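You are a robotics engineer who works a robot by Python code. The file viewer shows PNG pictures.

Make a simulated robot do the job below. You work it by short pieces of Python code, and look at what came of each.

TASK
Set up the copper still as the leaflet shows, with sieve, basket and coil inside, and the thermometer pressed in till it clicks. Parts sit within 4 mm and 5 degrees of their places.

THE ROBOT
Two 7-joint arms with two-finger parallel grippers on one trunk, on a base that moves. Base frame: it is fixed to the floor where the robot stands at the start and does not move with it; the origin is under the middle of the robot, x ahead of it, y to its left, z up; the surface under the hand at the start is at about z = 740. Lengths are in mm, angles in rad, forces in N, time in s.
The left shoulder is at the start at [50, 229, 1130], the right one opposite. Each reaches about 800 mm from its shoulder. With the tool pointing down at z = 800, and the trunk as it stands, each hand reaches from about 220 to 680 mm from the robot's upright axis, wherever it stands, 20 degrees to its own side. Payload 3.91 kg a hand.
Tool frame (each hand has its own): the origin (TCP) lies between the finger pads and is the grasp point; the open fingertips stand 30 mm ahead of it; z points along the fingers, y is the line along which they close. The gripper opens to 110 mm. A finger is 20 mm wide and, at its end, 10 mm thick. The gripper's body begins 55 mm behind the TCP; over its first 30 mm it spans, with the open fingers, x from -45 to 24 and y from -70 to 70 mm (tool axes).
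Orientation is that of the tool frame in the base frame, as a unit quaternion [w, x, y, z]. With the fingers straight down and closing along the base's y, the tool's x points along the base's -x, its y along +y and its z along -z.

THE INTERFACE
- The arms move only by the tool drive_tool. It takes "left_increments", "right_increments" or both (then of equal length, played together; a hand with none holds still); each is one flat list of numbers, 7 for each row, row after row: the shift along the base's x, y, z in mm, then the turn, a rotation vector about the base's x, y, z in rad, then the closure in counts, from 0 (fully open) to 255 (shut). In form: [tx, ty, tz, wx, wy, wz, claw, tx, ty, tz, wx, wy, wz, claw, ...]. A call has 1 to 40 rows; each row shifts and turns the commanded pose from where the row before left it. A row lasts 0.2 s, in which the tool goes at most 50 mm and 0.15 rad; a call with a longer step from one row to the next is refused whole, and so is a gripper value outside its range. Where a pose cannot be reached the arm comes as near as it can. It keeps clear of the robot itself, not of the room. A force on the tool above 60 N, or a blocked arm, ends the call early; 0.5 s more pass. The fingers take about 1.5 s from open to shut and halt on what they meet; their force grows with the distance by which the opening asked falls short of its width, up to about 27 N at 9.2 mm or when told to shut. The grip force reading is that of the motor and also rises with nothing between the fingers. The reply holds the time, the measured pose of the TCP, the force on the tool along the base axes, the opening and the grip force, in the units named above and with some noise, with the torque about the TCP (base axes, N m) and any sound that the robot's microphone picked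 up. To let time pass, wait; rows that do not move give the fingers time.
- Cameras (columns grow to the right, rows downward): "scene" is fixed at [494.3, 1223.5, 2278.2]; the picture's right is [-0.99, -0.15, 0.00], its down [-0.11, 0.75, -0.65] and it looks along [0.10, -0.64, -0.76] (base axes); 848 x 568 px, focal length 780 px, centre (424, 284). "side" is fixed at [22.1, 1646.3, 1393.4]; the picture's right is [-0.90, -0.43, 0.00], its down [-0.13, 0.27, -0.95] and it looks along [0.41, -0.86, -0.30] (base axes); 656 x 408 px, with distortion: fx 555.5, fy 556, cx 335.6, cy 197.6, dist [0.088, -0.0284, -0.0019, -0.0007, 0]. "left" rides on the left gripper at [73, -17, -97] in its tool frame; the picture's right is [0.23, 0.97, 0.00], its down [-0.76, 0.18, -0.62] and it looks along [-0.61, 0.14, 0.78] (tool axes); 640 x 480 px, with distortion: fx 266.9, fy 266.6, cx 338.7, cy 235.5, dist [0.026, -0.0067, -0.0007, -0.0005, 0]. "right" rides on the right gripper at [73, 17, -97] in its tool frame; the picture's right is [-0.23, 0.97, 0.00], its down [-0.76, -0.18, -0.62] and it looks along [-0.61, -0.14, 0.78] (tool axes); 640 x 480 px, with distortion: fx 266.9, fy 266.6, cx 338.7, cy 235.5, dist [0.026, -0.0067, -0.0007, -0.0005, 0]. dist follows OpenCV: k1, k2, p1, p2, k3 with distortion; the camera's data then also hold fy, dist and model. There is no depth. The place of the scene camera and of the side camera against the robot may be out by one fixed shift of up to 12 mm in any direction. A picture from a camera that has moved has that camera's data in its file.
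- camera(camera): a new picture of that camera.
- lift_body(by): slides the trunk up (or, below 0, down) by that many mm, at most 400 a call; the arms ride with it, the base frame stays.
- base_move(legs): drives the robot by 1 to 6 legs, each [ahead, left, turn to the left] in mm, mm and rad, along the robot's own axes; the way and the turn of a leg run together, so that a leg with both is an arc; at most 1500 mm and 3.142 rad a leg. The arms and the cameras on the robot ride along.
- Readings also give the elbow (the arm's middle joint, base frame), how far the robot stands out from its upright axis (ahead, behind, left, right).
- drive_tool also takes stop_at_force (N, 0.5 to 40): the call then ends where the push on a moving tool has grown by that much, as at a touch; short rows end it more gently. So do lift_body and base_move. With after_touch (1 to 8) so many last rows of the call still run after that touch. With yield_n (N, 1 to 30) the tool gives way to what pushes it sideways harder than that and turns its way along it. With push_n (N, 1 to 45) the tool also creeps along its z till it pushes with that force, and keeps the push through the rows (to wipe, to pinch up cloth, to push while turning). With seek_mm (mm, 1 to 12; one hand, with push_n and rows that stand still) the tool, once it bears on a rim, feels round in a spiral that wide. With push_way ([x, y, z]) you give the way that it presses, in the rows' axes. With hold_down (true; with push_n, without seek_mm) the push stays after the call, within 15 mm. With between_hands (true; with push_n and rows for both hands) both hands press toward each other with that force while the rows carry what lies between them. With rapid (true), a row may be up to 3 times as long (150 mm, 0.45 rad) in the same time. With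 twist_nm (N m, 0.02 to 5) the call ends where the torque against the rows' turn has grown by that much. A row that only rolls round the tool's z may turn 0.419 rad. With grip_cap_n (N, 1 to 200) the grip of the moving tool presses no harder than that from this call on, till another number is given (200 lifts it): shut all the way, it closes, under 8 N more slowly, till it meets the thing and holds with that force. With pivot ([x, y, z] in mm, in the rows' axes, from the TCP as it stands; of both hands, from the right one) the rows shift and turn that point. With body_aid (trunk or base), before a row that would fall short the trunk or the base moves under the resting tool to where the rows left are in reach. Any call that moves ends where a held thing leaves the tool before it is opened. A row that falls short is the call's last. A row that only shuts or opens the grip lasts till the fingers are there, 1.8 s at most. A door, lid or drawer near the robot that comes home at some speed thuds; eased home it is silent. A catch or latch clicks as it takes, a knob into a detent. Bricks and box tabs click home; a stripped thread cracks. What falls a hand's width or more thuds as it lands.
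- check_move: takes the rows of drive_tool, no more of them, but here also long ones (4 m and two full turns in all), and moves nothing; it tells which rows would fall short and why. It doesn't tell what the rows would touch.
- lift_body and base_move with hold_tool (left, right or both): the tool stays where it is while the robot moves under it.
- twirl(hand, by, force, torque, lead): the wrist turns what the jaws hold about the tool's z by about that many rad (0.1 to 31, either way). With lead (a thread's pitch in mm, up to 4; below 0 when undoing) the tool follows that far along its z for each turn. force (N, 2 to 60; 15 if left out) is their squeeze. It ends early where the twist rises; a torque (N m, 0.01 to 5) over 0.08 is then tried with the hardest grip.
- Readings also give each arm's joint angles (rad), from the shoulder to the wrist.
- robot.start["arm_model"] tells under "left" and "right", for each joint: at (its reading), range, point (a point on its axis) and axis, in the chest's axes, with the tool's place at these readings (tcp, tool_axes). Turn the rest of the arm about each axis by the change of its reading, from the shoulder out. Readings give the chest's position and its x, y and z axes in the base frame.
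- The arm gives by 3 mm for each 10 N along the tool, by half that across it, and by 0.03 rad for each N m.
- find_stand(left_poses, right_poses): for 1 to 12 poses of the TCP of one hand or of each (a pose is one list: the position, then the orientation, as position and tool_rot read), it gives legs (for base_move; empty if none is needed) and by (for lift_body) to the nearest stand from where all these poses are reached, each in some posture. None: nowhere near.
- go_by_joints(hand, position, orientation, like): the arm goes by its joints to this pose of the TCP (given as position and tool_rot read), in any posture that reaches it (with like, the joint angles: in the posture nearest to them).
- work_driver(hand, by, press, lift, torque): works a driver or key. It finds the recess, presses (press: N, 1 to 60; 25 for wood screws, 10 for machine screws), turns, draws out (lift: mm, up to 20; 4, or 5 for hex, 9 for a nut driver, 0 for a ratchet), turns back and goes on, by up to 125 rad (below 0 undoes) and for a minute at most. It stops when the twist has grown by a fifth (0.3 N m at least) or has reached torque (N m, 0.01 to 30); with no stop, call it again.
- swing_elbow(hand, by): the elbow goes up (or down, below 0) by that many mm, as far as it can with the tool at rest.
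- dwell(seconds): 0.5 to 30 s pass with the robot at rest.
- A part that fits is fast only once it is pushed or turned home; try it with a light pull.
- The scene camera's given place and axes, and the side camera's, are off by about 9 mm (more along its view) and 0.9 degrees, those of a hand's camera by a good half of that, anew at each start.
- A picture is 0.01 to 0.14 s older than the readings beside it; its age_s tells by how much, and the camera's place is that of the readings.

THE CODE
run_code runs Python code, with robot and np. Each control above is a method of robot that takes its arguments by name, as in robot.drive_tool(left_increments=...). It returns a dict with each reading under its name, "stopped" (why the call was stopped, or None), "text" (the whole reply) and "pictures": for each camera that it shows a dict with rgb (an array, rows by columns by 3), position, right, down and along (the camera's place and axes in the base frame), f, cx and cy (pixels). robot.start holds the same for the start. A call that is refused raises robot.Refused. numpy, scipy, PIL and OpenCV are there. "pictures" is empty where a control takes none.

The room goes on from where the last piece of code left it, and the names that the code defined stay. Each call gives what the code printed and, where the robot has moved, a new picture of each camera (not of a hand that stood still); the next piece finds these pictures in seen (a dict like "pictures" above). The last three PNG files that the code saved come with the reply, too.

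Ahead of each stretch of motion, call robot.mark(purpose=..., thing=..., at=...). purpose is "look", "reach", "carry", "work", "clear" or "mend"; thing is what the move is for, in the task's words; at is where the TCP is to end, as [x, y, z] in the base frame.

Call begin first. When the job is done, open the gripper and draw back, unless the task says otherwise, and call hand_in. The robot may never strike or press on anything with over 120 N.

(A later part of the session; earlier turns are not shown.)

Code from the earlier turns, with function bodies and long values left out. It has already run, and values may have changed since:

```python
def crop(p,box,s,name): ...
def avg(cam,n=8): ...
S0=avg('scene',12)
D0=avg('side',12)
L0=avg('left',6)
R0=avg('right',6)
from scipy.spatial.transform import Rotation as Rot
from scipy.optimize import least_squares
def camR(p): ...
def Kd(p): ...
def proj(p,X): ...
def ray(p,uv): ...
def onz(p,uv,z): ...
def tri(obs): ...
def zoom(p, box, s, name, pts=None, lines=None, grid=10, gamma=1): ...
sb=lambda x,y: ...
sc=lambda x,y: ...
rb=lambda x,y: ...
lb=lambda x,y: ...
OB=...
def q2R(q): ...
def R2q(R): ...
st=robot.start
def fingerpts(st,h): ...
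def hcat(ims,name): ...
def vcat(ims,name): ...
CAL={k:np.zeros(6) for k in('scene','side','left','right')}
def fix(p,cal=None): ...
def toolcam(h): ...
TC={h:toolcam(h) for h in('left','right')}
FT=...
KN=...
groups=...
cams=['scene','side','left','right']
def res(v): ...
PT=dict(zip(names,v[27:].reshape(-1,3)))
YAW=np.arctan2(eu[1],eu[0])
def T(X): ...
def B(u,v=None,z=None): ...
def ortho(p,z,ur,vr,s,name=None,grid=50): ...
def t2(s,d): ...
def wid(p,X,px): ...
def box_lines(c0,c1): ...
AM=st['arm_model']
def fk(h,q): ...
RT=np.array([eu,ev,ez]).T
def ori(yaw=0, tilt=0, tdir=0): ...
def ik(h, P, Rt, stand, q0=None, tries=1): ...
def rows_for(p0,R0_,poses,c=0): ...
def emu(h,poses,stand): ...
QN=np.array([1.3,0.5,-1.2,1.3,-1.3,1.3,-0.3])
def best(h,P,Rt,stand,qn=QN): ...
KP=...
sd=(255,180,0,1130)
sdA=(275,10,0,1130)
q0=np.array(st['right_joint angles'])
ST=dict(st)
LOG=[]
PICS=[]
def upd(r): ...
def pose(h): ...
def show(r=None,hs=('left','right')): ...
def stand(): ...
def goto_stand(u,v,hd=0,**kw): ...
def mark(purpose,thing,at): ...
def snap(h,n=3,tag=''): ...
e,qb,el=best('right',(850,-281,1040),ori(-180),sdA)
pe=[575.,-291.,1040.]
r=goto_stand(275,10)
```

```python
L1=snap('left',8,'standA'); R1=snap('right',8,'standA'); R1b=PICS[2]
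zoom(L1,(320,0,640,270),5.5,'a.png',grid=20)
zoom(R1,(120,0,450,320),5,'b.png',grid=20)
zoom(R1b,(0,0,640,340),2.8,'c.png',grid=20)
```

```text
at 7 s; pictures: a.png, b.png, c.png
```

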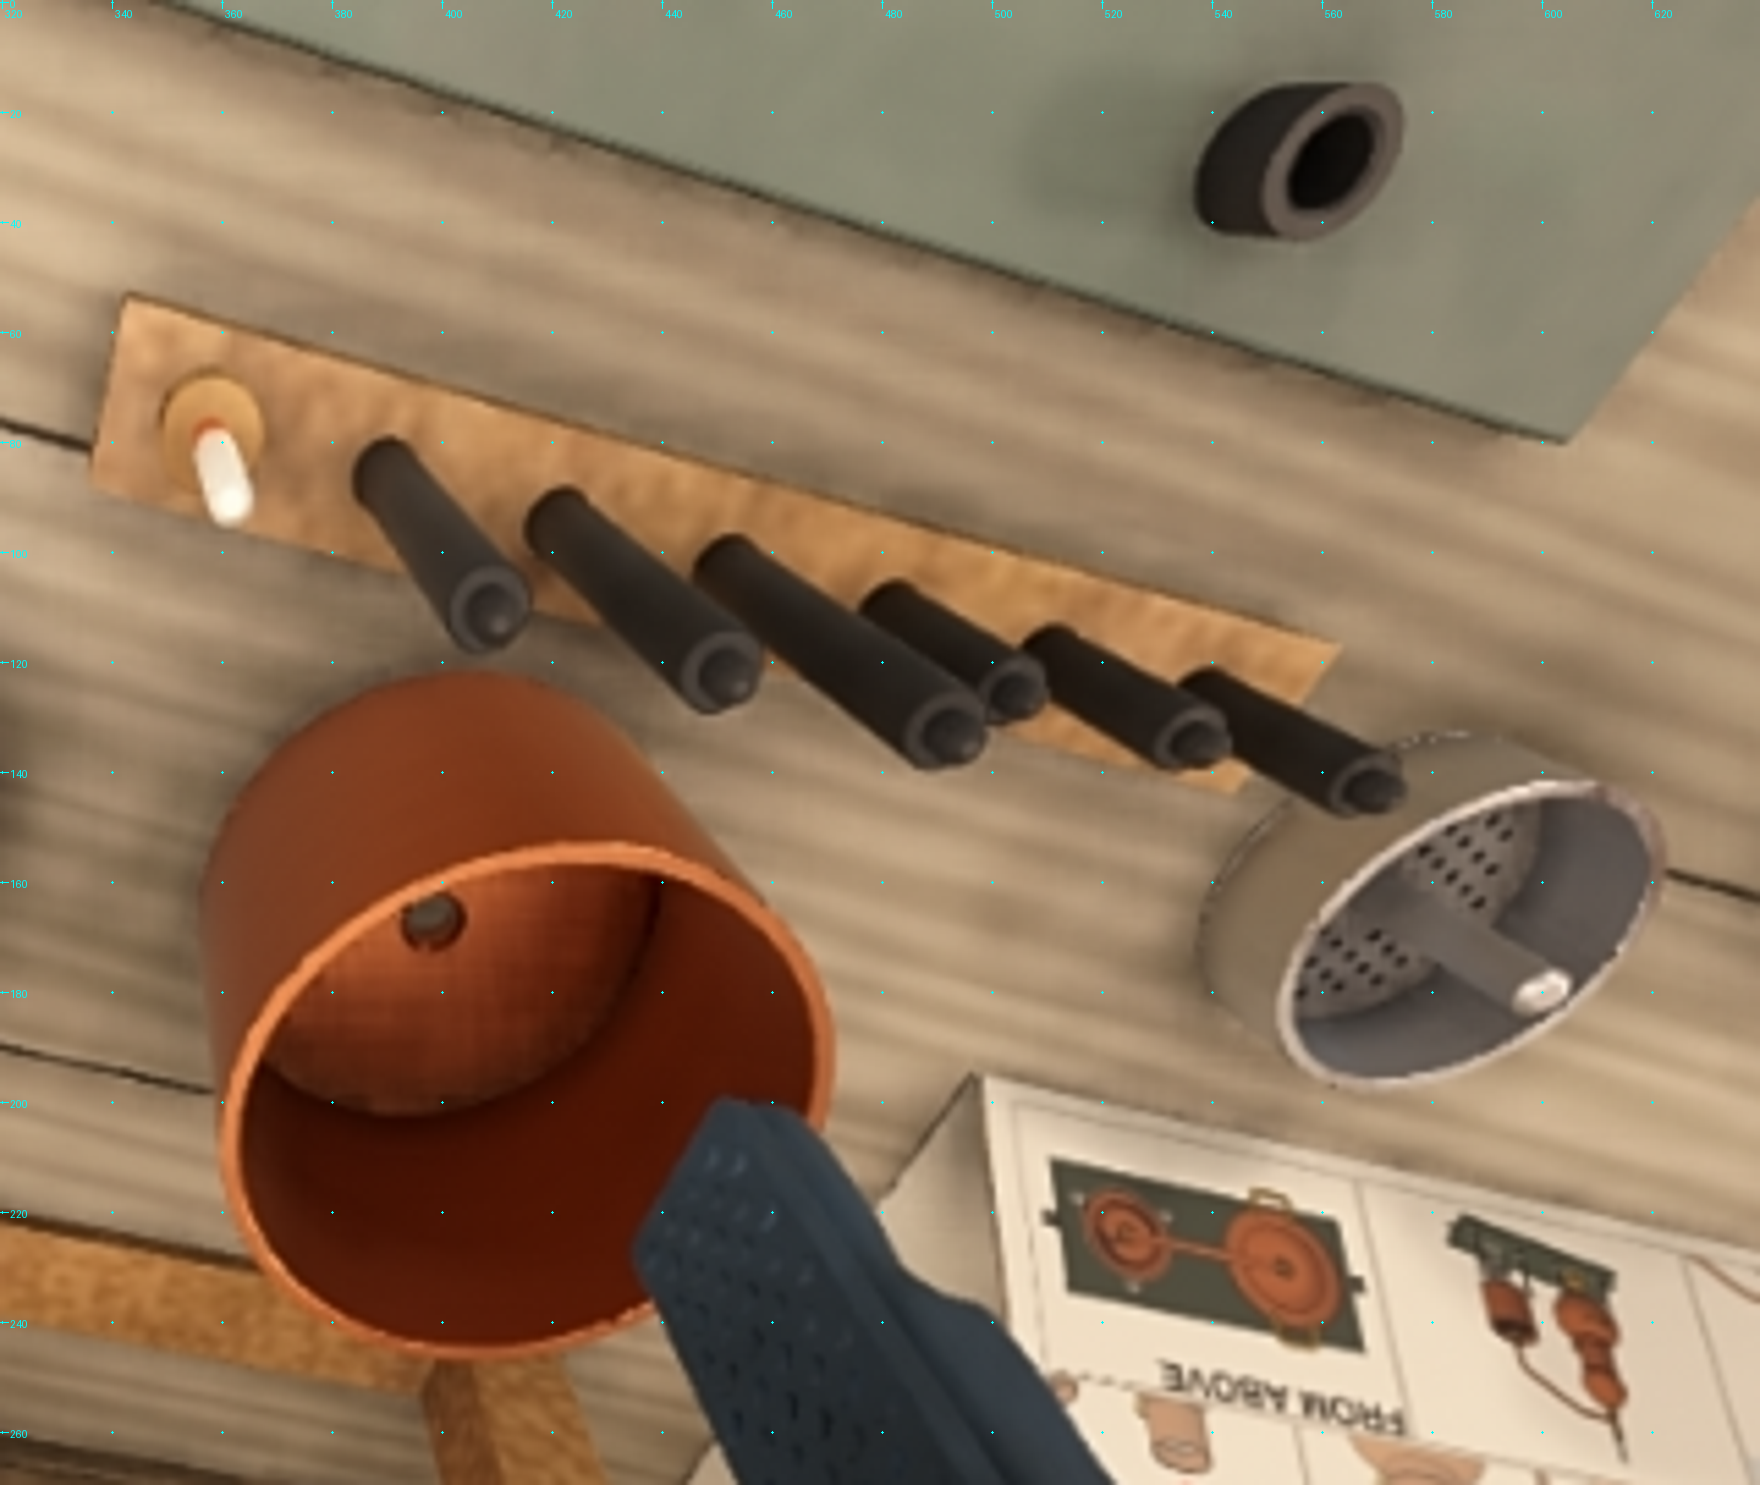

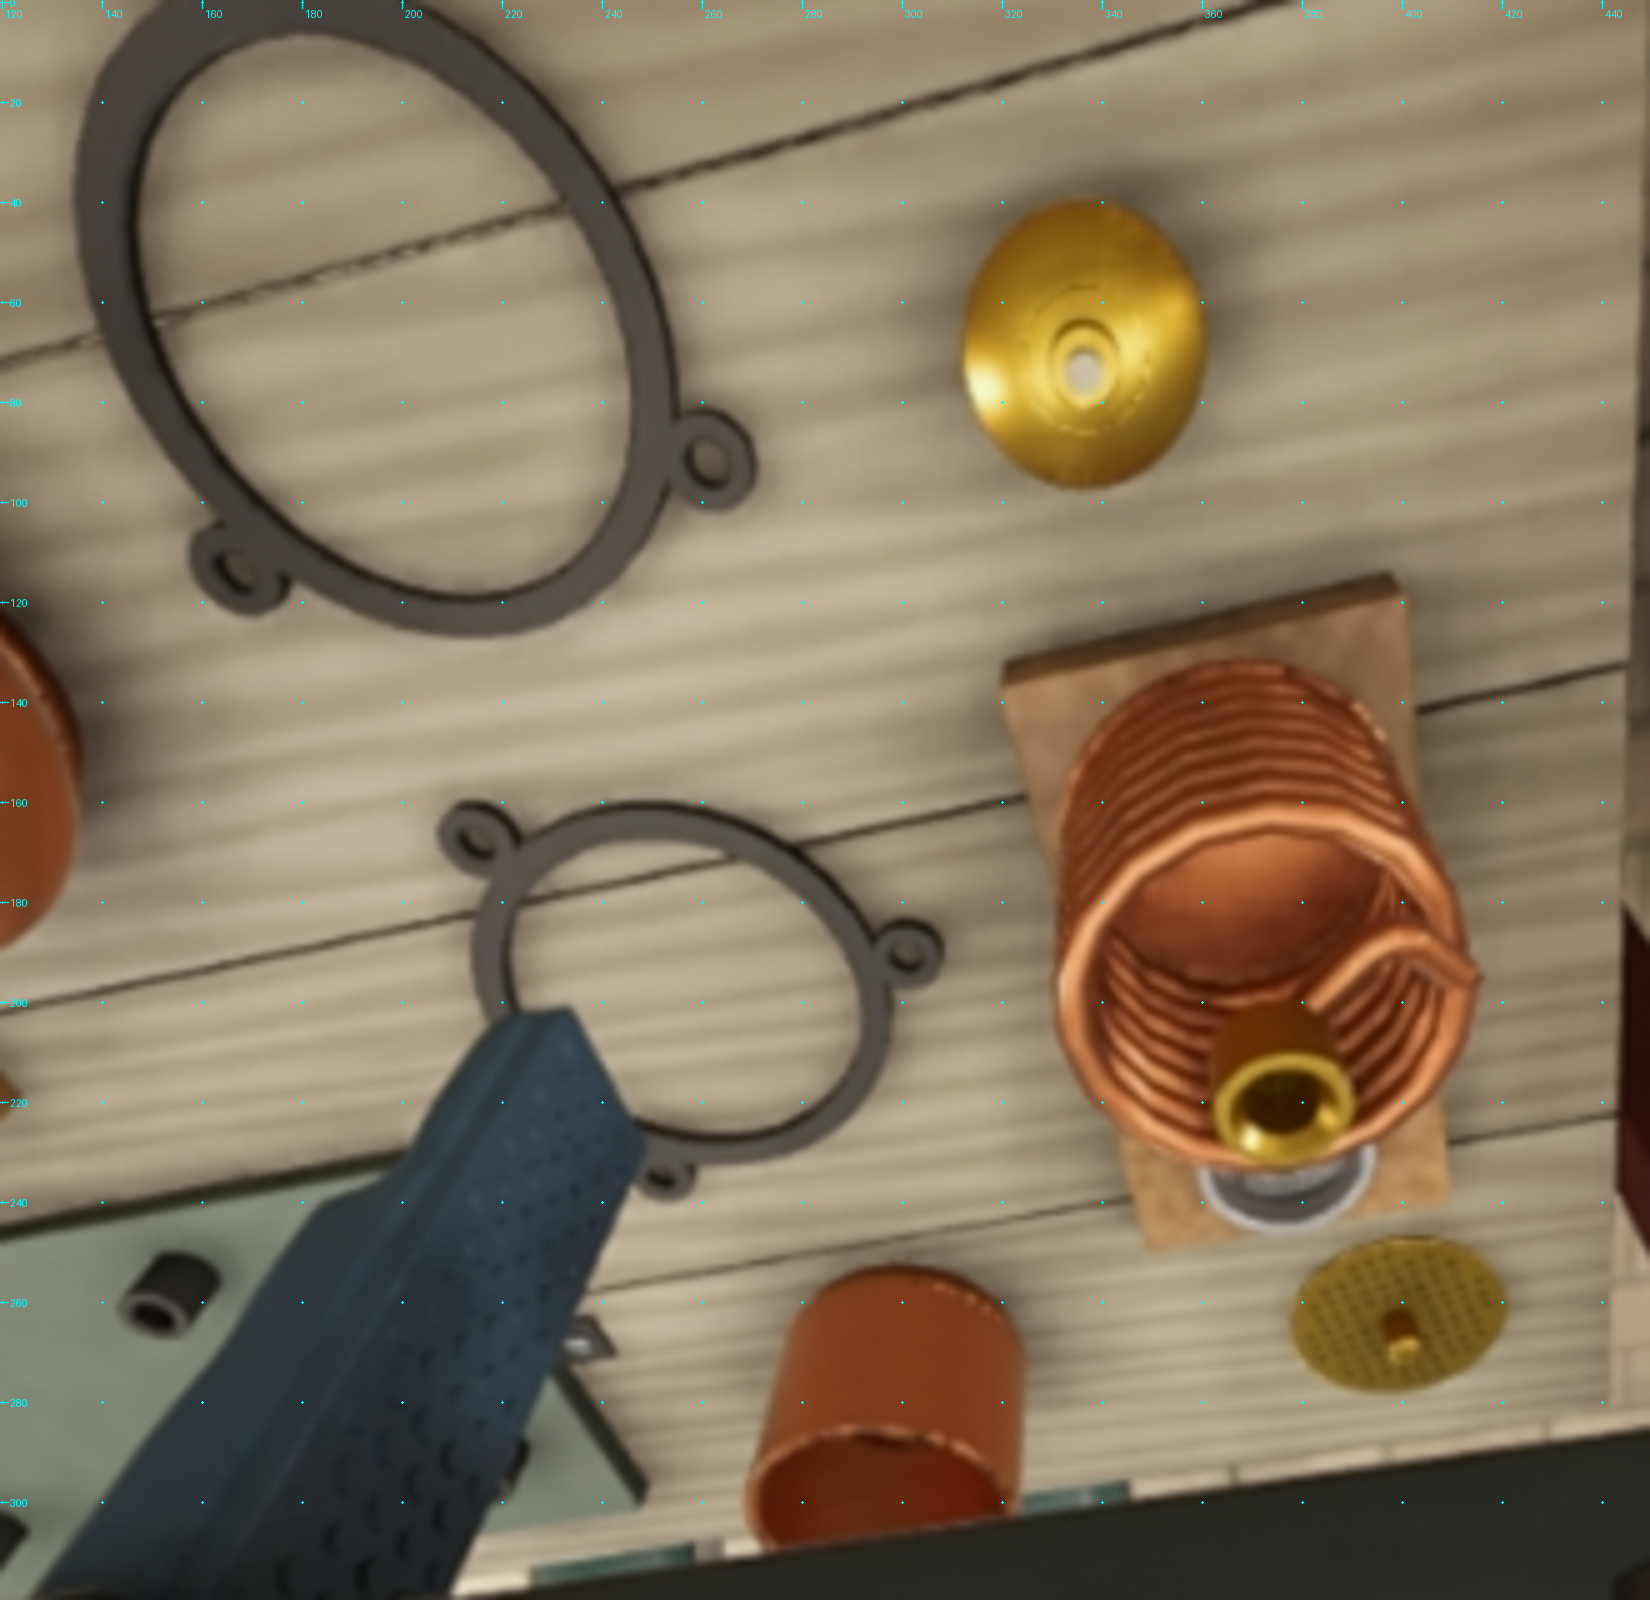

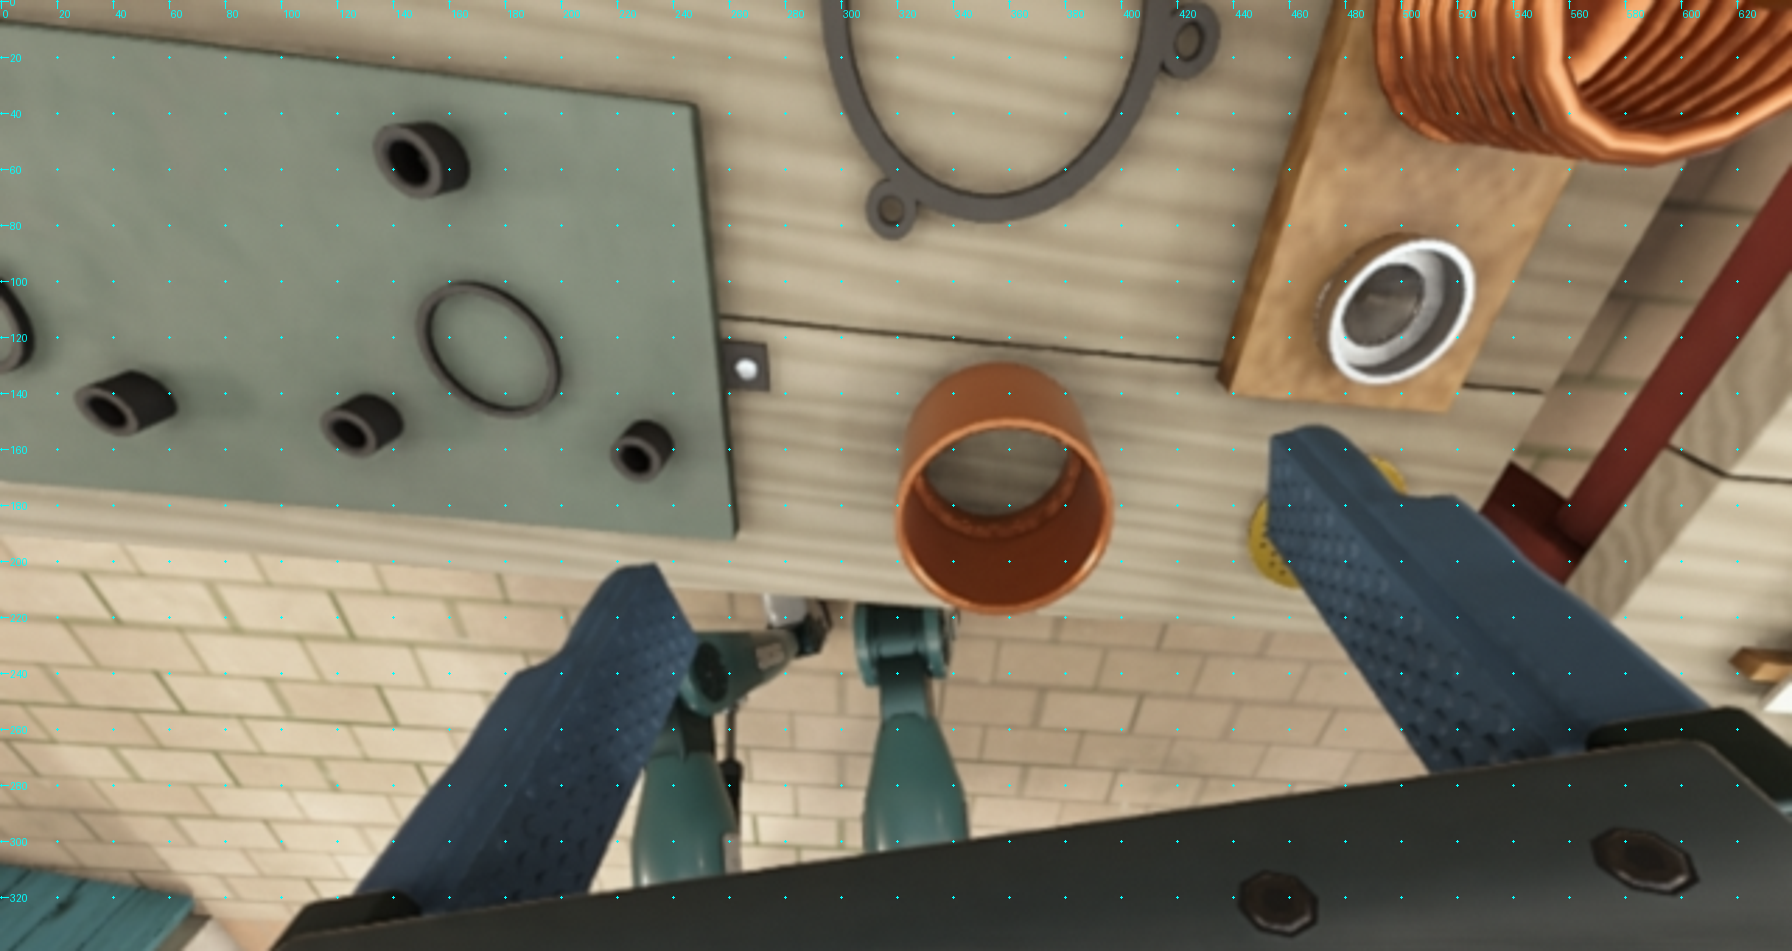

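```python
from scipy.ndimage import map_coordinates, gaussian_filter1d
def chan(p,ch):
    a=p['rgb'].astype(float)
    if ch=='g': return a.mean(2)
    if ch=='lg': return 60*np.log(a.mean(2)+8)
    if ch=='rb': return a[...,0]-a[...,2]
    if ch=='rg': return a[...,0]-a[...,1]
    if ch=='red': return 200*(a[...,0]-a[...,1])/(a[...,0]+a[...,1]+20)
    if ch=='sat': return 200*(a[...,0]-a[...,2])/(a[...,0]+a[...,2]+20)
    return a[...,ch]
def cpts(c,r,n=48,a0=0,a1=360):
    a=np.radians(np.linspace(a0,a1,n)); return (np.array(c,float)+np.c_[r*np.cos(a),r*np.sin(a),0*a])@RT.T
def circ(p,c,r,pol=1,rng=3,ch='g',arc=(0,360),fixr=False,it=3,n=72,thr=0.3):
    # p corrected picture; c (u,v,z) table frame; pol=+1 brighter outside
    img=chan(p,ch); c=np.array(c,float); a=np.radians(np.linspace(arc[0],arc[1],n,endpoint=False)); dv=np.c_[np.cos(a),np.sin(a),0*a]
    for k in range(it):
        g_=rng if k==0 else max(rng/(k+1),1.2); ds=np.arange(-g_-1,g_+1.01,0.1)
        X=c+dv[:,None,:]*(r+ds)[None,:,None]; uv=proj(p,X.reshape(-1,3)@RT.T)
        pr=map_coordinates(img,[uv[:,1],uv[:,0]],order=3,mode='nearest').reshape(n,-1)
        g=gaussian_filter1d(pr,3,axis=1,order=1); g=np.abs(g) if pol==0 else g*pol; g[:,:10]=0; g[:,-10:]=0
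        i=g.argmax(1); w=g.max(1); ins=((uv[:,0]>1)&(uv[:,0]<p['rgb'].shape[1]-2)&(uv[:,1]>1)&(uv[:,1]<p['rgb'].shape[0]-2)).reshape(n,-1).all(1)
        if ins.sum()<8: return None
        ok=ins&(w>thr*np.median(w[ins]))&(i>10)&(i<len(ds)-11)
        if ok.sum()<8: return None
        E=(c+dv*(r+ds[i])[:,None])[ok]
        s=least_squares(lambda x:np.linalg.norm(E[:,:2]-x[:2],axis=1)-(r if fixr else x[2]),np.r_[c[:2],r],loss='cauchy',f_scale=0.3)
        c=np.r_[s.x[:2],c[2]]; r=r if fixr else s.x[2]
    return dict(c=c,r=r,med=np.median(np.abs(s.fun)),frac=(np.abs(s.fun)<0.5).sum()/n,uv=proj(p,B(*c))[0],E=E)
def vis(p,fits,name,pad=12,s=None,gamma=.7):
    ims=[]
    for f in fits:
        if f is None: continue
        l=proj(p,cpts(f['c'],f['r'])); lo=np.floor(l.min(0)-pad).astype(int); hi=np.ceil(l.max(0)+pad).astype(int)
        ims.append(zoom(p,(lo[0],lo[1],hi[0],hi[1]),s or 300/max(hi-lo),None,lines=[l],grid=0,gamma=gamma))
    return hcat(ims,name)
PTt={k:T(v) for k,v in PT.items()}
HP={'L0':L0,'R0':R0,'R1b':R1b,'L1':L1,'R1':R1}
VIS={'L0':['sB','sC','sD','sE','sF','sA','ear1','ear2','ear5'],'R0':['sA','sC','sD','sE','ear1','ear2','ear3','ear4','ear5'],'R1b':['sA','sB','sC','sD','ear1','ear3'],'L1':['sE','ear2','ear4','ear5'],'R1':['sA','ear2','ear3','ear4','ear5','sC']}
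rowsI=[]; FITS={}
for n,ks in VIS.items():
    p=fix(HP[n]); fs=[]
    for k in ks:
        f=circ(p,PTt[k],7.8,1,3.5,'lg') if k[0]=='s' else circ(p,PTt[k]*[1,1,0]+[0,0,743.5],11,1,3.5,'g')
        fs.append(f); FITS[n,k]=f
        if f: print(n,k,f['c'],f['c']-PTt[k],round(f['r'],2),round(f['med'],2),round(f['frac'],2))
    rowsI.append(vis(p,fs,None,pad=8,s=None).resize((len([f for f in fs if f])*190,190)))
vcat(rowsI,'a.png')
```

```text
L0 sB [540.25  47.86 777.44] [1.   0.37 0.  ] 6.94 0.12 1.0
L0 sC [540.09 181.38 777.43] [0.48 0.27 0.  ] 7.15 0.19 1.0
L0 sD [540.17 288.03 777.49] [-0.22  0.97  0.  ] 6.98 0.11 1.0
L0 sE [656.61 354.79 777.43] [1.27 1.   0.  ] 6.57 0.12 1.0
L0 sF [540.71 421.88 777.44] [-0.02  1.53  0.  ] 6.56 0.15 0.97
L0 sA [656.09 113.67 777.39] [0.84 0.98 0.  ] 6.37 0.2 0.79
L0 ear1 [650.87 -68.25 743.5 ] [-2.2   3.49 -2.3 ] 11.24 0.1 0.69
L0 ear2 [790.52 -73.22 743.5 ] [ 3.81 -2.1  -2.3 ] 11.61 0.24 0.49
L0 ear5 [866.81 -44.6  743.5 ] [-2.56  2.41 -2.26] 11.34 0.24 0.54
R0 sA [656.97 115.64 777.39] [1.73 2.95 0.  ] 5.48 0.11 0.94
R0 sC [540.91 183.1  777.43] [1.3 2.  0. ] 6.11 0.28 0.97
R0 sD [541.32 289.98 777.49] [0.94 2.91 0.  ] 6.22 0.23 0.75
R0 sE [657.2  357.68 777.43] [1.86 3.89 0.  ] 5.73 0.19 0.79
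R0 ear1 [652.44 -71.95 743.5 ] [-0.62 -0.21 -2.3 ] 11.45 0.11 0.49
R0 ear2 [789.68 -70.47 743.5 ] [ 2.97  0.65 -2.3 ] 11.55 0.17 0.56
R0 ear3 [ 718.38 -186.41  743.5 ] [-1.01  1.18 -2.29] 10.7 0.11 0.58
R0 ear4 [ 865.26 -180.08  743.5 ] [-1.82  0.94 -2.28] 10.65 0.25 0.57
R0 ear5 [867.72 -47.79 743.5 ] [-1.66 -0.78 -2.26] 10.82 0.1 0.56
R1b sA [653.31 115.13 777.39] [-1.93  2.44  0.  ] 6.78 0.17 0.9
R1b sB [537.06  48.61 777.44] [-2.19  1.11  0.  ] 6.41 0.11 0.97
R1b sC [537.15 182.77 777.43] [-2.46  1.67  0.  ] 6.48 0.2 0.88
R1b sD [537.32 290.05 777.49] [-3.06  2.98  0.  ] 6.57 0.21 0.83
R1b ear1 [651.3  -72.39 743.5 ] [-1.77 -0.65 -2.3 ] 11.84 0.12 0.69
R1b ear3 [ 719.18 -188.2   743.5 ] [-0.21 -0.62 -2.29] 12.37 0.11 0.56
L1 sE [656.59 353.9  777.43] [1.25 0.11 0.  ] 6.97 0.1 1.0
L1 ear2 [787.05 -70.95 743.5 ] [ 0.34  0.17 -2.3 ] 13.08 0.36 0.54
L1 ear4 [ 872.55 -178.47  743.5 ] [ 5.47  2.55 -2.28] 15.53 0.38 0.31
L1 ear5 [870.17 -45.46 743.5 ] [ 0.8   1.55 -2.26] 11.42 0.12 0.58
R1 sA [655.14 113.23 777.39] [-0.1   0.55  0.  ] 11.24 0.31 0.26
R1 ear2 [785.56 -71.34 743.5 ] [-1.15 -0.22 -2.3 ] 10.13 0.19 0.58
R1 ear3 [ 719.64 -187.55  743.5 ] [ 0.25  0.03 -2.29] 10.0 0.23 0.5
R1 ear4 [ 866.5  -178.94  743.5 ] [-0.58  2.08 -2.28] 12.22 0.21 0.64
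R1 ear5 [868.35 -43.42 743.5 ] [-1.02  3.59 -2.26] 11.93 0.25 0.44
R1 sC [540.99 177.55 777.43] [ 1.39 -3.55  0.  ] 6.98 0.25 0.44
at 7 s; pictures: a.png
```

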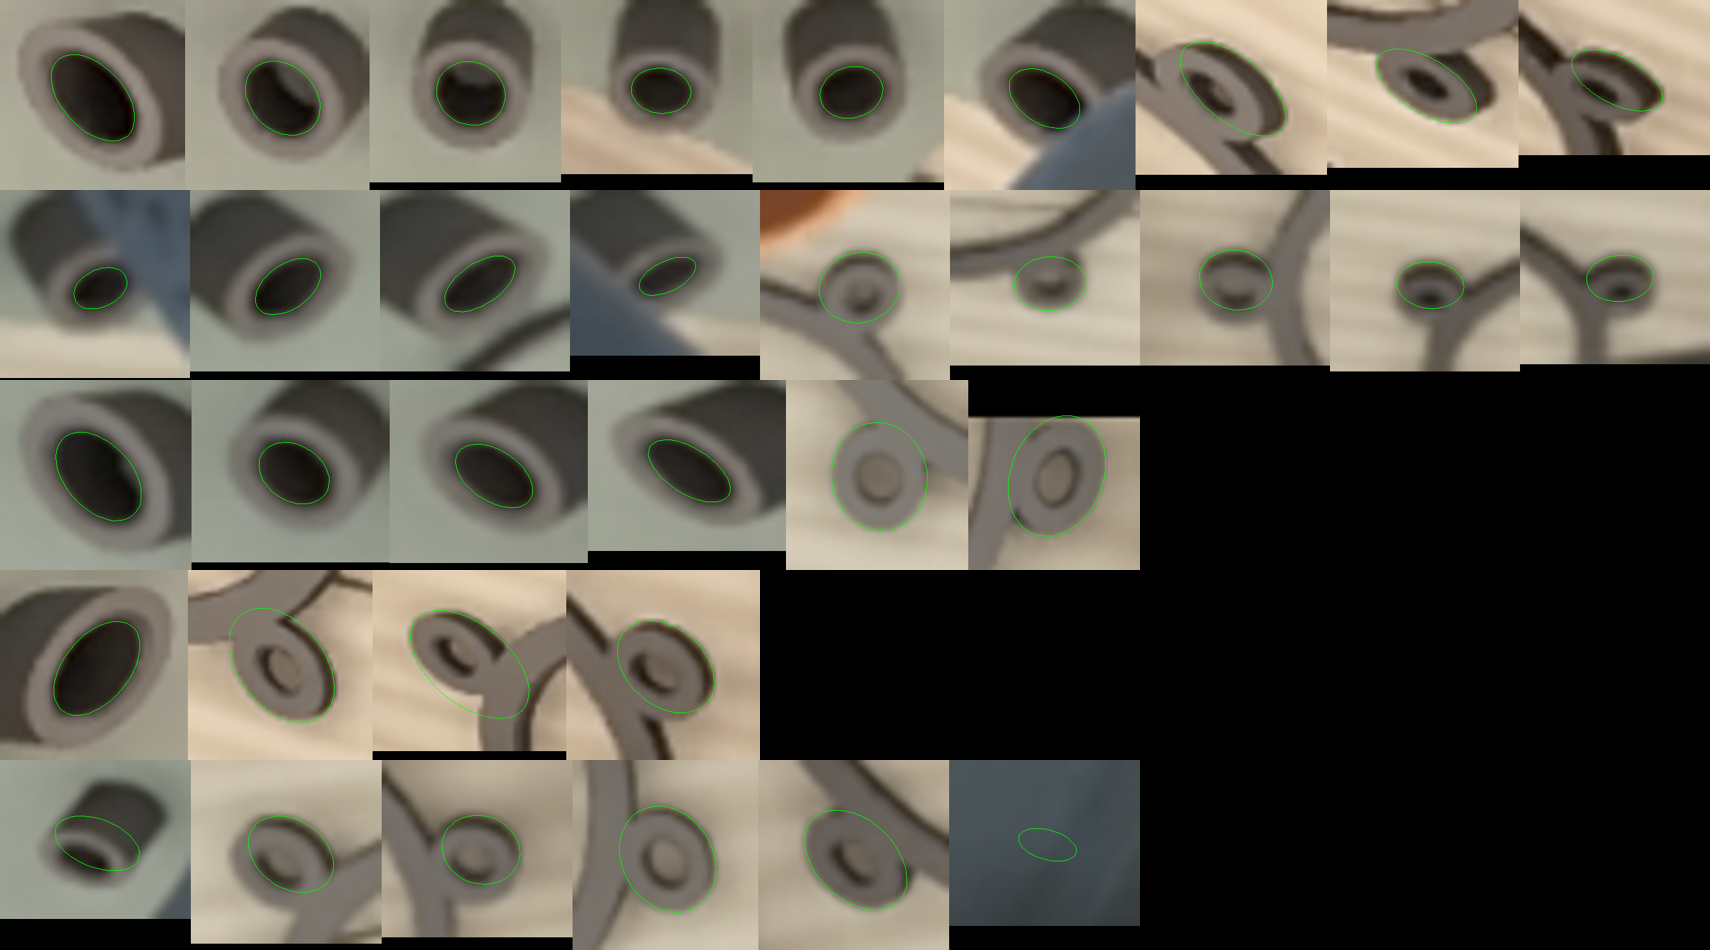

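```python
PIC={'S':S0,'D':D0,**HP}
OBS={}
for k,o in OB.items():
    for c,uv in o.items(): OBS[{'L':'L0','R':'R0'}.get(c,c),k]=(np.array(uv),0.5 if k[:3] not in('ear','bur','col','fun') else 0.8)
for (n,k),f in FITS.items():
    if k[0]=='s' and n!='R1': OBS[n,k]=(f['uv'],0.2 if f['frac']>.85 else .35)
def add(n,org,s,d,sig=0.5):
    for k,(x,y) in d.items(): OBS[n,k]=(np.array([org[0]+x/s-.5,org[1]+y/s-.5]),sig)
add('L1',(320,0),5.5,{'cFL':(1564,438),'rk1':(129,297),'rk2':(91,485),'rk3':(1341,647),'rk4':(1240,793),'basketknob':(1540,991),'thermtop':(232,498)})
add('R1',(120,0),5,{'ear4':(714,464),'ear5':(238,570),'ear2':(479,843),'ear3':(909,958),'ear1':(665,1180),'sA':(153,1318),'boltR':(576,1344),'burnertip':(1083,373),'coiltop':(1284,1106),'sieveknob':(1403,1351),'cNR':(641,1503),'bk1':(1001,684),'bk2':(1409,597),'bk3':(1148,1251),'bk4':(1447,1198)})
add('R1b',(0,0),2.8,{'cFR':(691,105),'cNR':(733,538),'boltR':(746,369),'ear1':(891,209),'ear3':(1189,39),'bk3':(1232,392),'bk4':(1446,411)})
add('R0',(160,60),4,{'bk3':(466,468),'bk4':(182,447),'bk1':(478,830),'rk1':(1197,778),'rk2':(1193,828)},0.7)
add('L0',(0,0),3.5,{'rk3':(1157,962)},0.7)
OBS['S','rk4']=(np.array([333.8,355.3]),.5); OBS['D','rk4']=(np.array([291.6,236.8]),.5)
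OBS['S','rk3']=(np.array([346.5,359.8]),.5); OBS['S','rk1']=(np.array([403.3,276]),.6)
OBS['S','basketknob']=(np.array([308.3,364.3]),.5); OBS['D','basketknob']=(np.array([270.5,228.7]),.5)
OBS['S','thermtop']=(np.array([392.3,255.3]),.6); OBS['D','thermtop']=(np.array([352.7,194.3]),.6)
ims=[]
for n,k,c,r_,pol,ch,arc in [('R0','coltop',(540.6,-131.7,832),48.7,-1,'red',(-100,100)),('R1b','coltop',(538,-131.7,832),48.7,-1,'red',(80,280)),('S','coltop',(540,-131.7,832),48.7,-1,'rb',(-120,60)),
   ('R1b','funnel',(635,-294.6,784.5),29,-1,'g',(0,360)),('R0','funnel',(636,-294.6,784.5),29,-1,'g',(90,400)),('S','funnel',(636,-294.6,784.5),29,-1,'g',(0,360)),
   ('L1','bucketrim',(847,253.7,864),61,1,'g',(0,360)),('S','bucketrim',(847,253.7,864),61,1,'g',(0,360)),
   ('L0','ringR',(578,113,757),31.5,1,'g',(0,360)),('R1b','ringR',(576,114,757),31.5,1,'g',(0,360)),('L0','ringL',(578.6,354,757),34.5,1,'g',(0,360))]:
    if k=='coltop': f=circ(fix(PIC[n]),c,45,1,3.5,'g',arc=(0,360),thr=.6)
    else: f=circ(fix(PIC[n]),c,r_,pol,3.5,ch,arc=arc)
    print(n,k,f['c'],round(f['r'],2),round(f['med'],2),round(f['frac'],2)); FITS[n,k]=f; ims.append(vis(fix(PIC[n]),[f],None,pad=8))
vcat([hcat(ims[:6],None),hcat(ims[6:],None)],'a.png')
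```

```text
R0 coltop [ 544.44 -131.61  832.  ] 44.58 0.19 0.58
R1b coltop [ 543.28 -132.03  832.  ] 47.29 0.4 0.44
S coltop [ 541.18 -130.92  832.  ] 42.21 0.25 0.31
R1b funnel [ 635.95 -296.4   784.5 ] 29.01 0.09 0.99
R0 funnel [ 637.48 -294.15  784.5 ] 28.99 0.11 0.68
S funnel [ 635.88 -293.51  784.5 ] 29.29 0.33 0.58
L1 bucketrim [849.68 252.51 864.  ] 61.56 0.1 0.83
S bucketrim [848.58 253.07 864.  ] 61.78 0.27 0.81
L0 ringR [577.8  115.18 757.  ] 30.3 0.17 0.69
R1b ringR [576.54 113.99 757.  ] 30.26 0.19 0.68
L0 ringL [578.23 354.15 757.  ] 33.26 0.2 0.6
at 7 s; pictures: a.png
```

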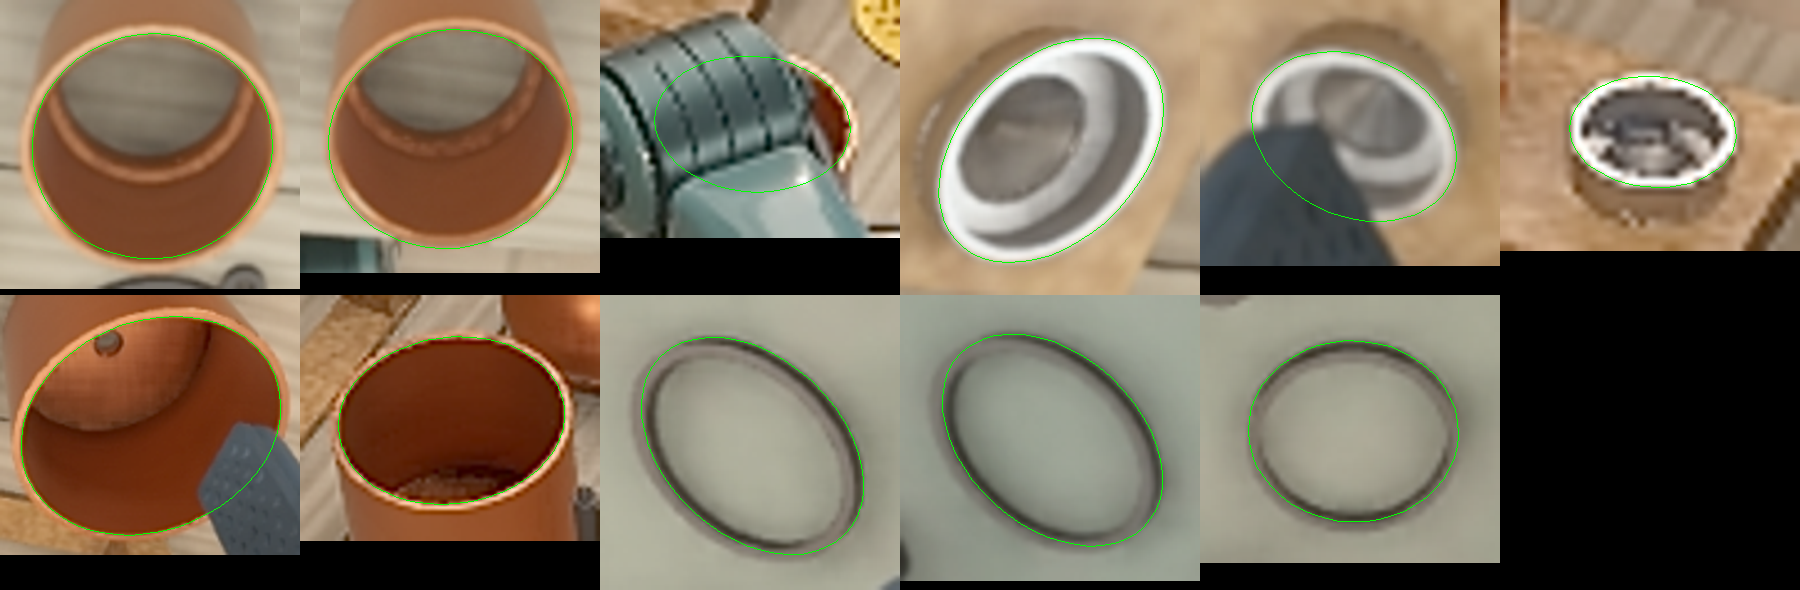

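```python
for n,k,sg in [('R0','coltop',.4),('R1b','funnel',.25),('R0','funnel',.3),('S','funnel',.4),('L1','bucketrim',.25),('S','bucketrim',.3)]: OBS[n,k]=(FITS[n,k]['uv'],sg)
OBS['R1b','coltop']=(np.array([1004/2.8-.5,517/2.8-.5]),.7); OBS['D','bucketrim']=(np.array([313,190.3]),.5)
groups.update({'rk':['rk1','rk2','rk3','rk4'],'bk':['bk1','bk2','bk3','bk4']})
LM={}; DP={}
def BA(verbose=True):
    global LM,FG
    from scipy.sparse import lil_matrix
    cnt={}
    for (n,k) in OBS: cnt.setdefault(k,[]).append(n)
    ks=[k for k in cnt if len(cnt[k])>1]; ps=[n for n in PIC if PIC[n]['cam'] in('left','right') and any(o[0]==n for o in OBS)]
    X0=np.array([B(*LM[k]) if k in LM else tri([(fix(PIC[n]),OBS[n,k][0]) for n in cnt[k]])[0] for k in ks])
    sc6=np.array([1,1,1,.001,.001,.001]); ob={n:[(ks.index(k),)+OBS[m,k] for (m,k) in OBS if m==n and k in ks] for n in PIC}
    ob={n:(np.array([o[0] for o in v]),np.array([o[1] for o in v]),np.array([o[2] for o in v])[:,None]) for n,v in ob.items() if v}
    gi=[[ks.index(k) for k in m if k in ks] for m in groups.values()]; n0=27+6*len(ps)
    def res(v):
        cal={c:v[6*i:6*i+6]*sc6 for i,c in enumerate(cams)}; fz,fw,fg=v[24:27]; dp=v[27:n0].reshape(-1,6); X=v[n0:].reshape(-1,3); r=[]
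        for n,(ii,uv,sg) in ob.items():
            p=PIC[n]; c=cal[p['cam']]+(dp[ps.index(n)]*sc6 if n in ps else 0); r.append(((proj(fix(p,{p['cam']:c}),X[ii])-uv)/sg).ravel())
        for ii in gi: z=X[ii,2]; r.append((z-z.mean())/0.2)
        for h in FT:
            t=fix(TC[h],cal); r.append(((proj(t,[[o[0][0]*(10+fw),o[0][1]*((o[2]/2 if len(o)>2 else 55)+fg),30+fz] for o in FT[h]])-np.array([o[1] for o in FT[h]]))/0.5).ravel())
        for c,x,uv in KN: r.append((proj(fix(PIC[c],cal),x)[0]-uv)/0.7)
        for i,c in enumerate(cams): r+=[v[6*i:6*i+3]/(10 if i<2 else 5),v[6*i+3:6*i+6]/(10 if i<2 else 7)]
        r+=[[fz/1,fw/.7,fg/.7],(dp/[.3,.3,.3,1,1,1]).ravel()]
        return np.concatenate(r)
    v0=np.r_[np.concatenate([CAL[c]/sc6 for c in cams]),np.zeros(n0-24),X0.ravel()]
    s=least_squares(res,v0,loss='soft_l1',max_nfev=25); v=s.x; cov=np.sqrt(np.diag(np.linalg.inv(s.jac.T@s.jac)))
    for i,c in enumerate(cams): CAL[c]=v[6*i:6*i+6]*sc6; print(c,v[6*i:6*i+6],'+-',cov[6*i:6*i+6])
    FG=v[24:27]; print('cost',s.cost,len(s.fun),'finger',FG)
    for n,d in zip(ps,v[27:n0].reshape(-1,6)): DP[n]=d
    for k,x,sd_ in zip(ks,v[n0:].reshape(-1,3),cov[n0:].reshape(-1,3)):
        LM[k]=T(x)
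        if verbose: print(k,LM[k],'+-',sd_,'maxres',round(max(np.abs(proj(fix(PIC[n]),x)[0]-OBS[n,k][0]).max() for n in cnt[k]),1))
BA(); print(DP)
```

```text
scene [  6.69  -4.5   -0.63  -1.83  -2.61 -11.53] +- [4.43 4.54 4.17 2.52 2.28 2.24]
side [ 3.63 -8.91 -3.56 -9.12 -3.23  5.17] +- [4.4  5.   5.5  2.9  2.36 2.89]
left [-3.36  2.73  4.35 -1.12 -1.3   5.96] +- [0.38 0.71 1.1  3.1  2.05 1.36]
right [-1.95  1.27  7.39 -5.62 -5.54  5.7 ] +- [0.32 0.66 1.09 2.23 1.42 1.45]
cost 63.64910472316784 364 finger [-0.03 -0.56  0.78]
sA [654.69 113.94 779.39] +- [0.51 0.5  1.16] maxres 1.3
sB [539.34  48.16 779.27] +- [0.48 0.49 1.15] maxres 0.5
sC [539.44 181.16 779.26] +- [0.53 0.49 1.15] maxres 0.6
sD [539.67 287.47 779.29] +- [0.65 0.6  1.16] maxres 0.7
sE [655.24 353.69 779.27] +- [0.83 0.7  1.17] maxres 0.8
sF [540.03 420.69 779.27] +- [0.85 0.82 1.16] maxres 0.5
ringR [577.69 112.58 759.7 ] +- [0.93 1.   1.61] maxres 0.8
ringL [578.73 353.47 759.71] +- [1.09 0.98 1.6 ] maxres 0.6
boltL [578.55 471.11 746.43] +- [1.18 1.18 1.33] maxres 0.5
boltR [577.93  -2.44 746.44] +- [0.6  0.63 1.32] maxres 1.2
cFR [682.26  10.1  753.56] +- [0.6  0.76 1.31] maxres 1.3
cFL [681.63 457.38 753.55] +- [1.09 1.13 1.31] maxres 1.0
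cNL [484.77 456.99 753.6 ] +- [1.13 1.14 1.31] maxres 0.6
cNR [484.53  10.65 753.53] +- [0.91 0.91 1.31] maxres 1.4
sieveknob [ 516.65 -328.45  762.35] +- [0.83 1.   1.61] maxres 0.9
coiltop [ 746.8  -295.93  902.81] +- [0.77 0.69 1.26] maxres 0.8
burnertip [ 872.56 -280.76  796.65] +- [0.78 0.74 2.28] maxres 1.2
ear1 [652.7  -72.   746.47] +- [0.69 0.63 1.37] maxres 1.6
ear2 [785.69 -71.04 746.48] +- [0.85 0.9  1.37] maxres 0.7
ear3 [ 720.08 -187.17  746.47] +- [0.73 0.67 1.38] maxres 1.3
ear4 [ 867.16 -181.57  746.45] +- [0.81 0.83 1.38] maxres 1.0
ear5 [869.93 -47.18 746.44] +- [0.83 0.93 1.37] maxres 1.3
ear6 [ 983.87 -116.45  746.46] +- [1.95 1.96 1.38] maxres 0.6
funnel [ 636.79 -294.94  785.18] +- [0.63 0.81 1.41] maxres 0.7
coltop [ 547.42 -131.72  825.  ] +- [0.73 0.6  1.63] maxres 2.0
rk1 [729.65 135.11 762.63] +- [0.85 0.72 1.49] maxres 6.0
rk2 [765.41 135.2  762.65] +- [0.93 0.76 1.49] maxres 0.5
rk3 [729.86 433.87 762.69] +- [1.13 1.14 1.48] maxres 0.5
rk4 [764.77 435.07 762.67] +- [1.38 1.17 1.48] maxres 0.9
basketknob [783.86 506.1  804.63] +- [1.23 1.34 1.57] maxres 0.6
thermtop [746.82 157.13 850.58] +- [0.74 0.59 2.  ] maxres 0.4
bk1 [ 802.6  -241.73  763.7 ] +- [0.89 0.83 1.51] maxres 1.3
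bk3 [ 592.76 -241.22  763.73] +- [0.87 0.93 1.51] maxres 3.0
bk4 [ 592.79 -349.92  763.72] +- [0.94 0.88 1.5 ] maxres 1.0
bucketrim [848.49 252.75 864.2 ] +- [0.94 0.63 1.56] maxres 0.4
{'L0': array([-0.21,  0.25,  0.05,  1.18,  0.89,  0.26]), 'R0': array([-0.1 ,  0.18, -0.72,  1.14,  0.49,  0.93]), 'R1b': array([-0.19, -0.2 ,  0.33, -0.26,  0.72, -0.33]), 'L1': array([ 0.11, -0.04, -0.15, -0.68, -0.8 , -0.15]), 'R1': array([ 0.06, -0.19,  0.15, -1.47, -1.4 , -0.24])}
at 7 s; pictures: none, as the robot has not moved
```

```python
from scipy.spatial.transform import Slerp
GAP={'left':110.,'right':110.}
def cnt_(g): return float(np.clip(round(255*(1-g/110.)),0,255))
def W(p=None,R=None,g=None,v=200,wait=0): return dict(p=p,R=R,g=g,v=v,wait=wait)
def traj(h,wps,smooth=0.5,start=None):
    p,Rr=start or pose(h); g=GAP[h]; dt=0.02; P=[p];Q=[Rot.from_matrix(Rr).as_quat()];G=[g]
    for w in wps:
        p1=p if w['p'] is None else np.array(w['p'],float); R1_=Rr if w['R'] is None else w['R']; g1=g if w['g'] is None else w['g']
        rv=Rot.from_matrix(R1_@Rr.T).as_rotvec()
        Tt=max(np.linalg.norm(p1-p)/w['v'],np.linalg.norm(rv)/0.65,abs(g1-g)/70,w['wait'],dt); n=int(np.ceil(Tt/dt))
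        for t in np.arange(1,n+1)/n:
            P.append(p+(p1-p)*t); q=(Rot.from_rotvec(rv*t)*Rot.from_matrix(Rr)).as_quat(); Q.append(q if q@Q[-1]>0 else -q); G.append(g+(g1-g)*t)
        p,Rr,g=p1,R1_,g1
    A=np.c_[np.array(P),np.array(Q),np.array(G)]; m=max(1,int(smooth/dt))
    A=np.r_[np.repeat(A[:1],m-1,0),A,np.repeat(A[-1:],m-1,0)]; A=np.stack([np.convolve(A[:,j],np.ones(m)/m,'valid') for j in range(8)],1)
    return A,dt
def sample(A,n):
    t=np.linspace(0,len(A)-1,n+1); return np.stack([np.interp(t,np.arange(len(A)),A[:,j]) for j in range(8)],1)
def torows(A):
    rows=[]
    for a,b in zip(A[:-1],A[1:]):
        rv=(Rot.from_quat(b[3:7])*Rot.from_quat(a[3:7]).inv()).as_rotvec(); rows.append(list(RT@(b[:3]-a[:3]))+list(RT@rv)+[cnt_(b[7])])
    return np.array(rows)
def plan(smooth=0.5,**hw):
    tr={h:traj(h,w,smooth) for h,w in hw.items()}; ns={h:max(1,int(np.ceil((len(A)-1)*dt/0.2))) for h,(A,dt) in tr.items()}; n=max(ns.values())
    out={}
    for h,(A,dt) in tr.items():
        Aa=sample(A,ns[h]); Aa=np.r_[Aa,np.repeat(Aa[-1:],n-ns[h],0)]; out[h]=Aa
    return out
def chk(pl):
    rows={h+'_increments':[float(x) for x in torows(A)[:40].ravel()] for h,A in pl.items()}
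    t=robot.check_move(**rows)['text']; print('check(%d rows):'%(len(list(pl.values())[0])-1),t); return 'short' not in t
def run(pl,check=True,**kw):
    if check and not chk(pl): raise RuntimeError('short')
    rw={h:torows(A) for h,A in pl.items()}; n=len(list(rw.values())[0])
    for i in range(0,n,40):
        r=upd(robot.drive_tool(**{h+'_increments':[float(x) for x in a[i:i+40].ravel()] for h,a in rw.items()},**kw))
        if r['stopped']: break
    for h,A in pl.items(): GAP[h]=float(A[-1,7])
    show(r,tuple(pl)); return r
def go(smooth=0.5,kw={},**hw): return run(plan(smooth,**hw),**kw)
def grip(h,g,**kw):
    r=upd(robot.drive_tool(**{h+'_increments':[0,0,0,0,0,0,cnt_(g)]},**kw)); GAP[h]=g; show(r,(h,)); return r
mark('reach','burner',(872.5,-280.8,782))
r=go(right=[W((872.5,-280.8,900),ori(-180),80),W((872.5,-280.8,782),v=130)])
R2=snap('right',4,'at burner'); zoom(R2,(170,100,520,340),4,'a.png',grid=20,lines=[proj(fix(R2),cpts((872.5,-280.8,770),28))],pts=proj(fix(R2),B(872.5,-280.8,797)))
```

```text
check(11 rows): every row is in reach
right uvz [ 873.4  -280.28  782.  ] zax [-0. -0. -1.] xax [ 1.  0. -0.] gap 80.0 gf 0.1 F [-0.5   0.89 -0.2 ] Tq [-0.02 -0.03 -0.02] q [1.4, 0.489, -1.848, 0.798, -1.428, 1.213, 0.302]
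{"right joints allow a turn about the tool's z of": [2.618, -3.316]}
at 10 s; pictures: scene, right, side, a.png
```

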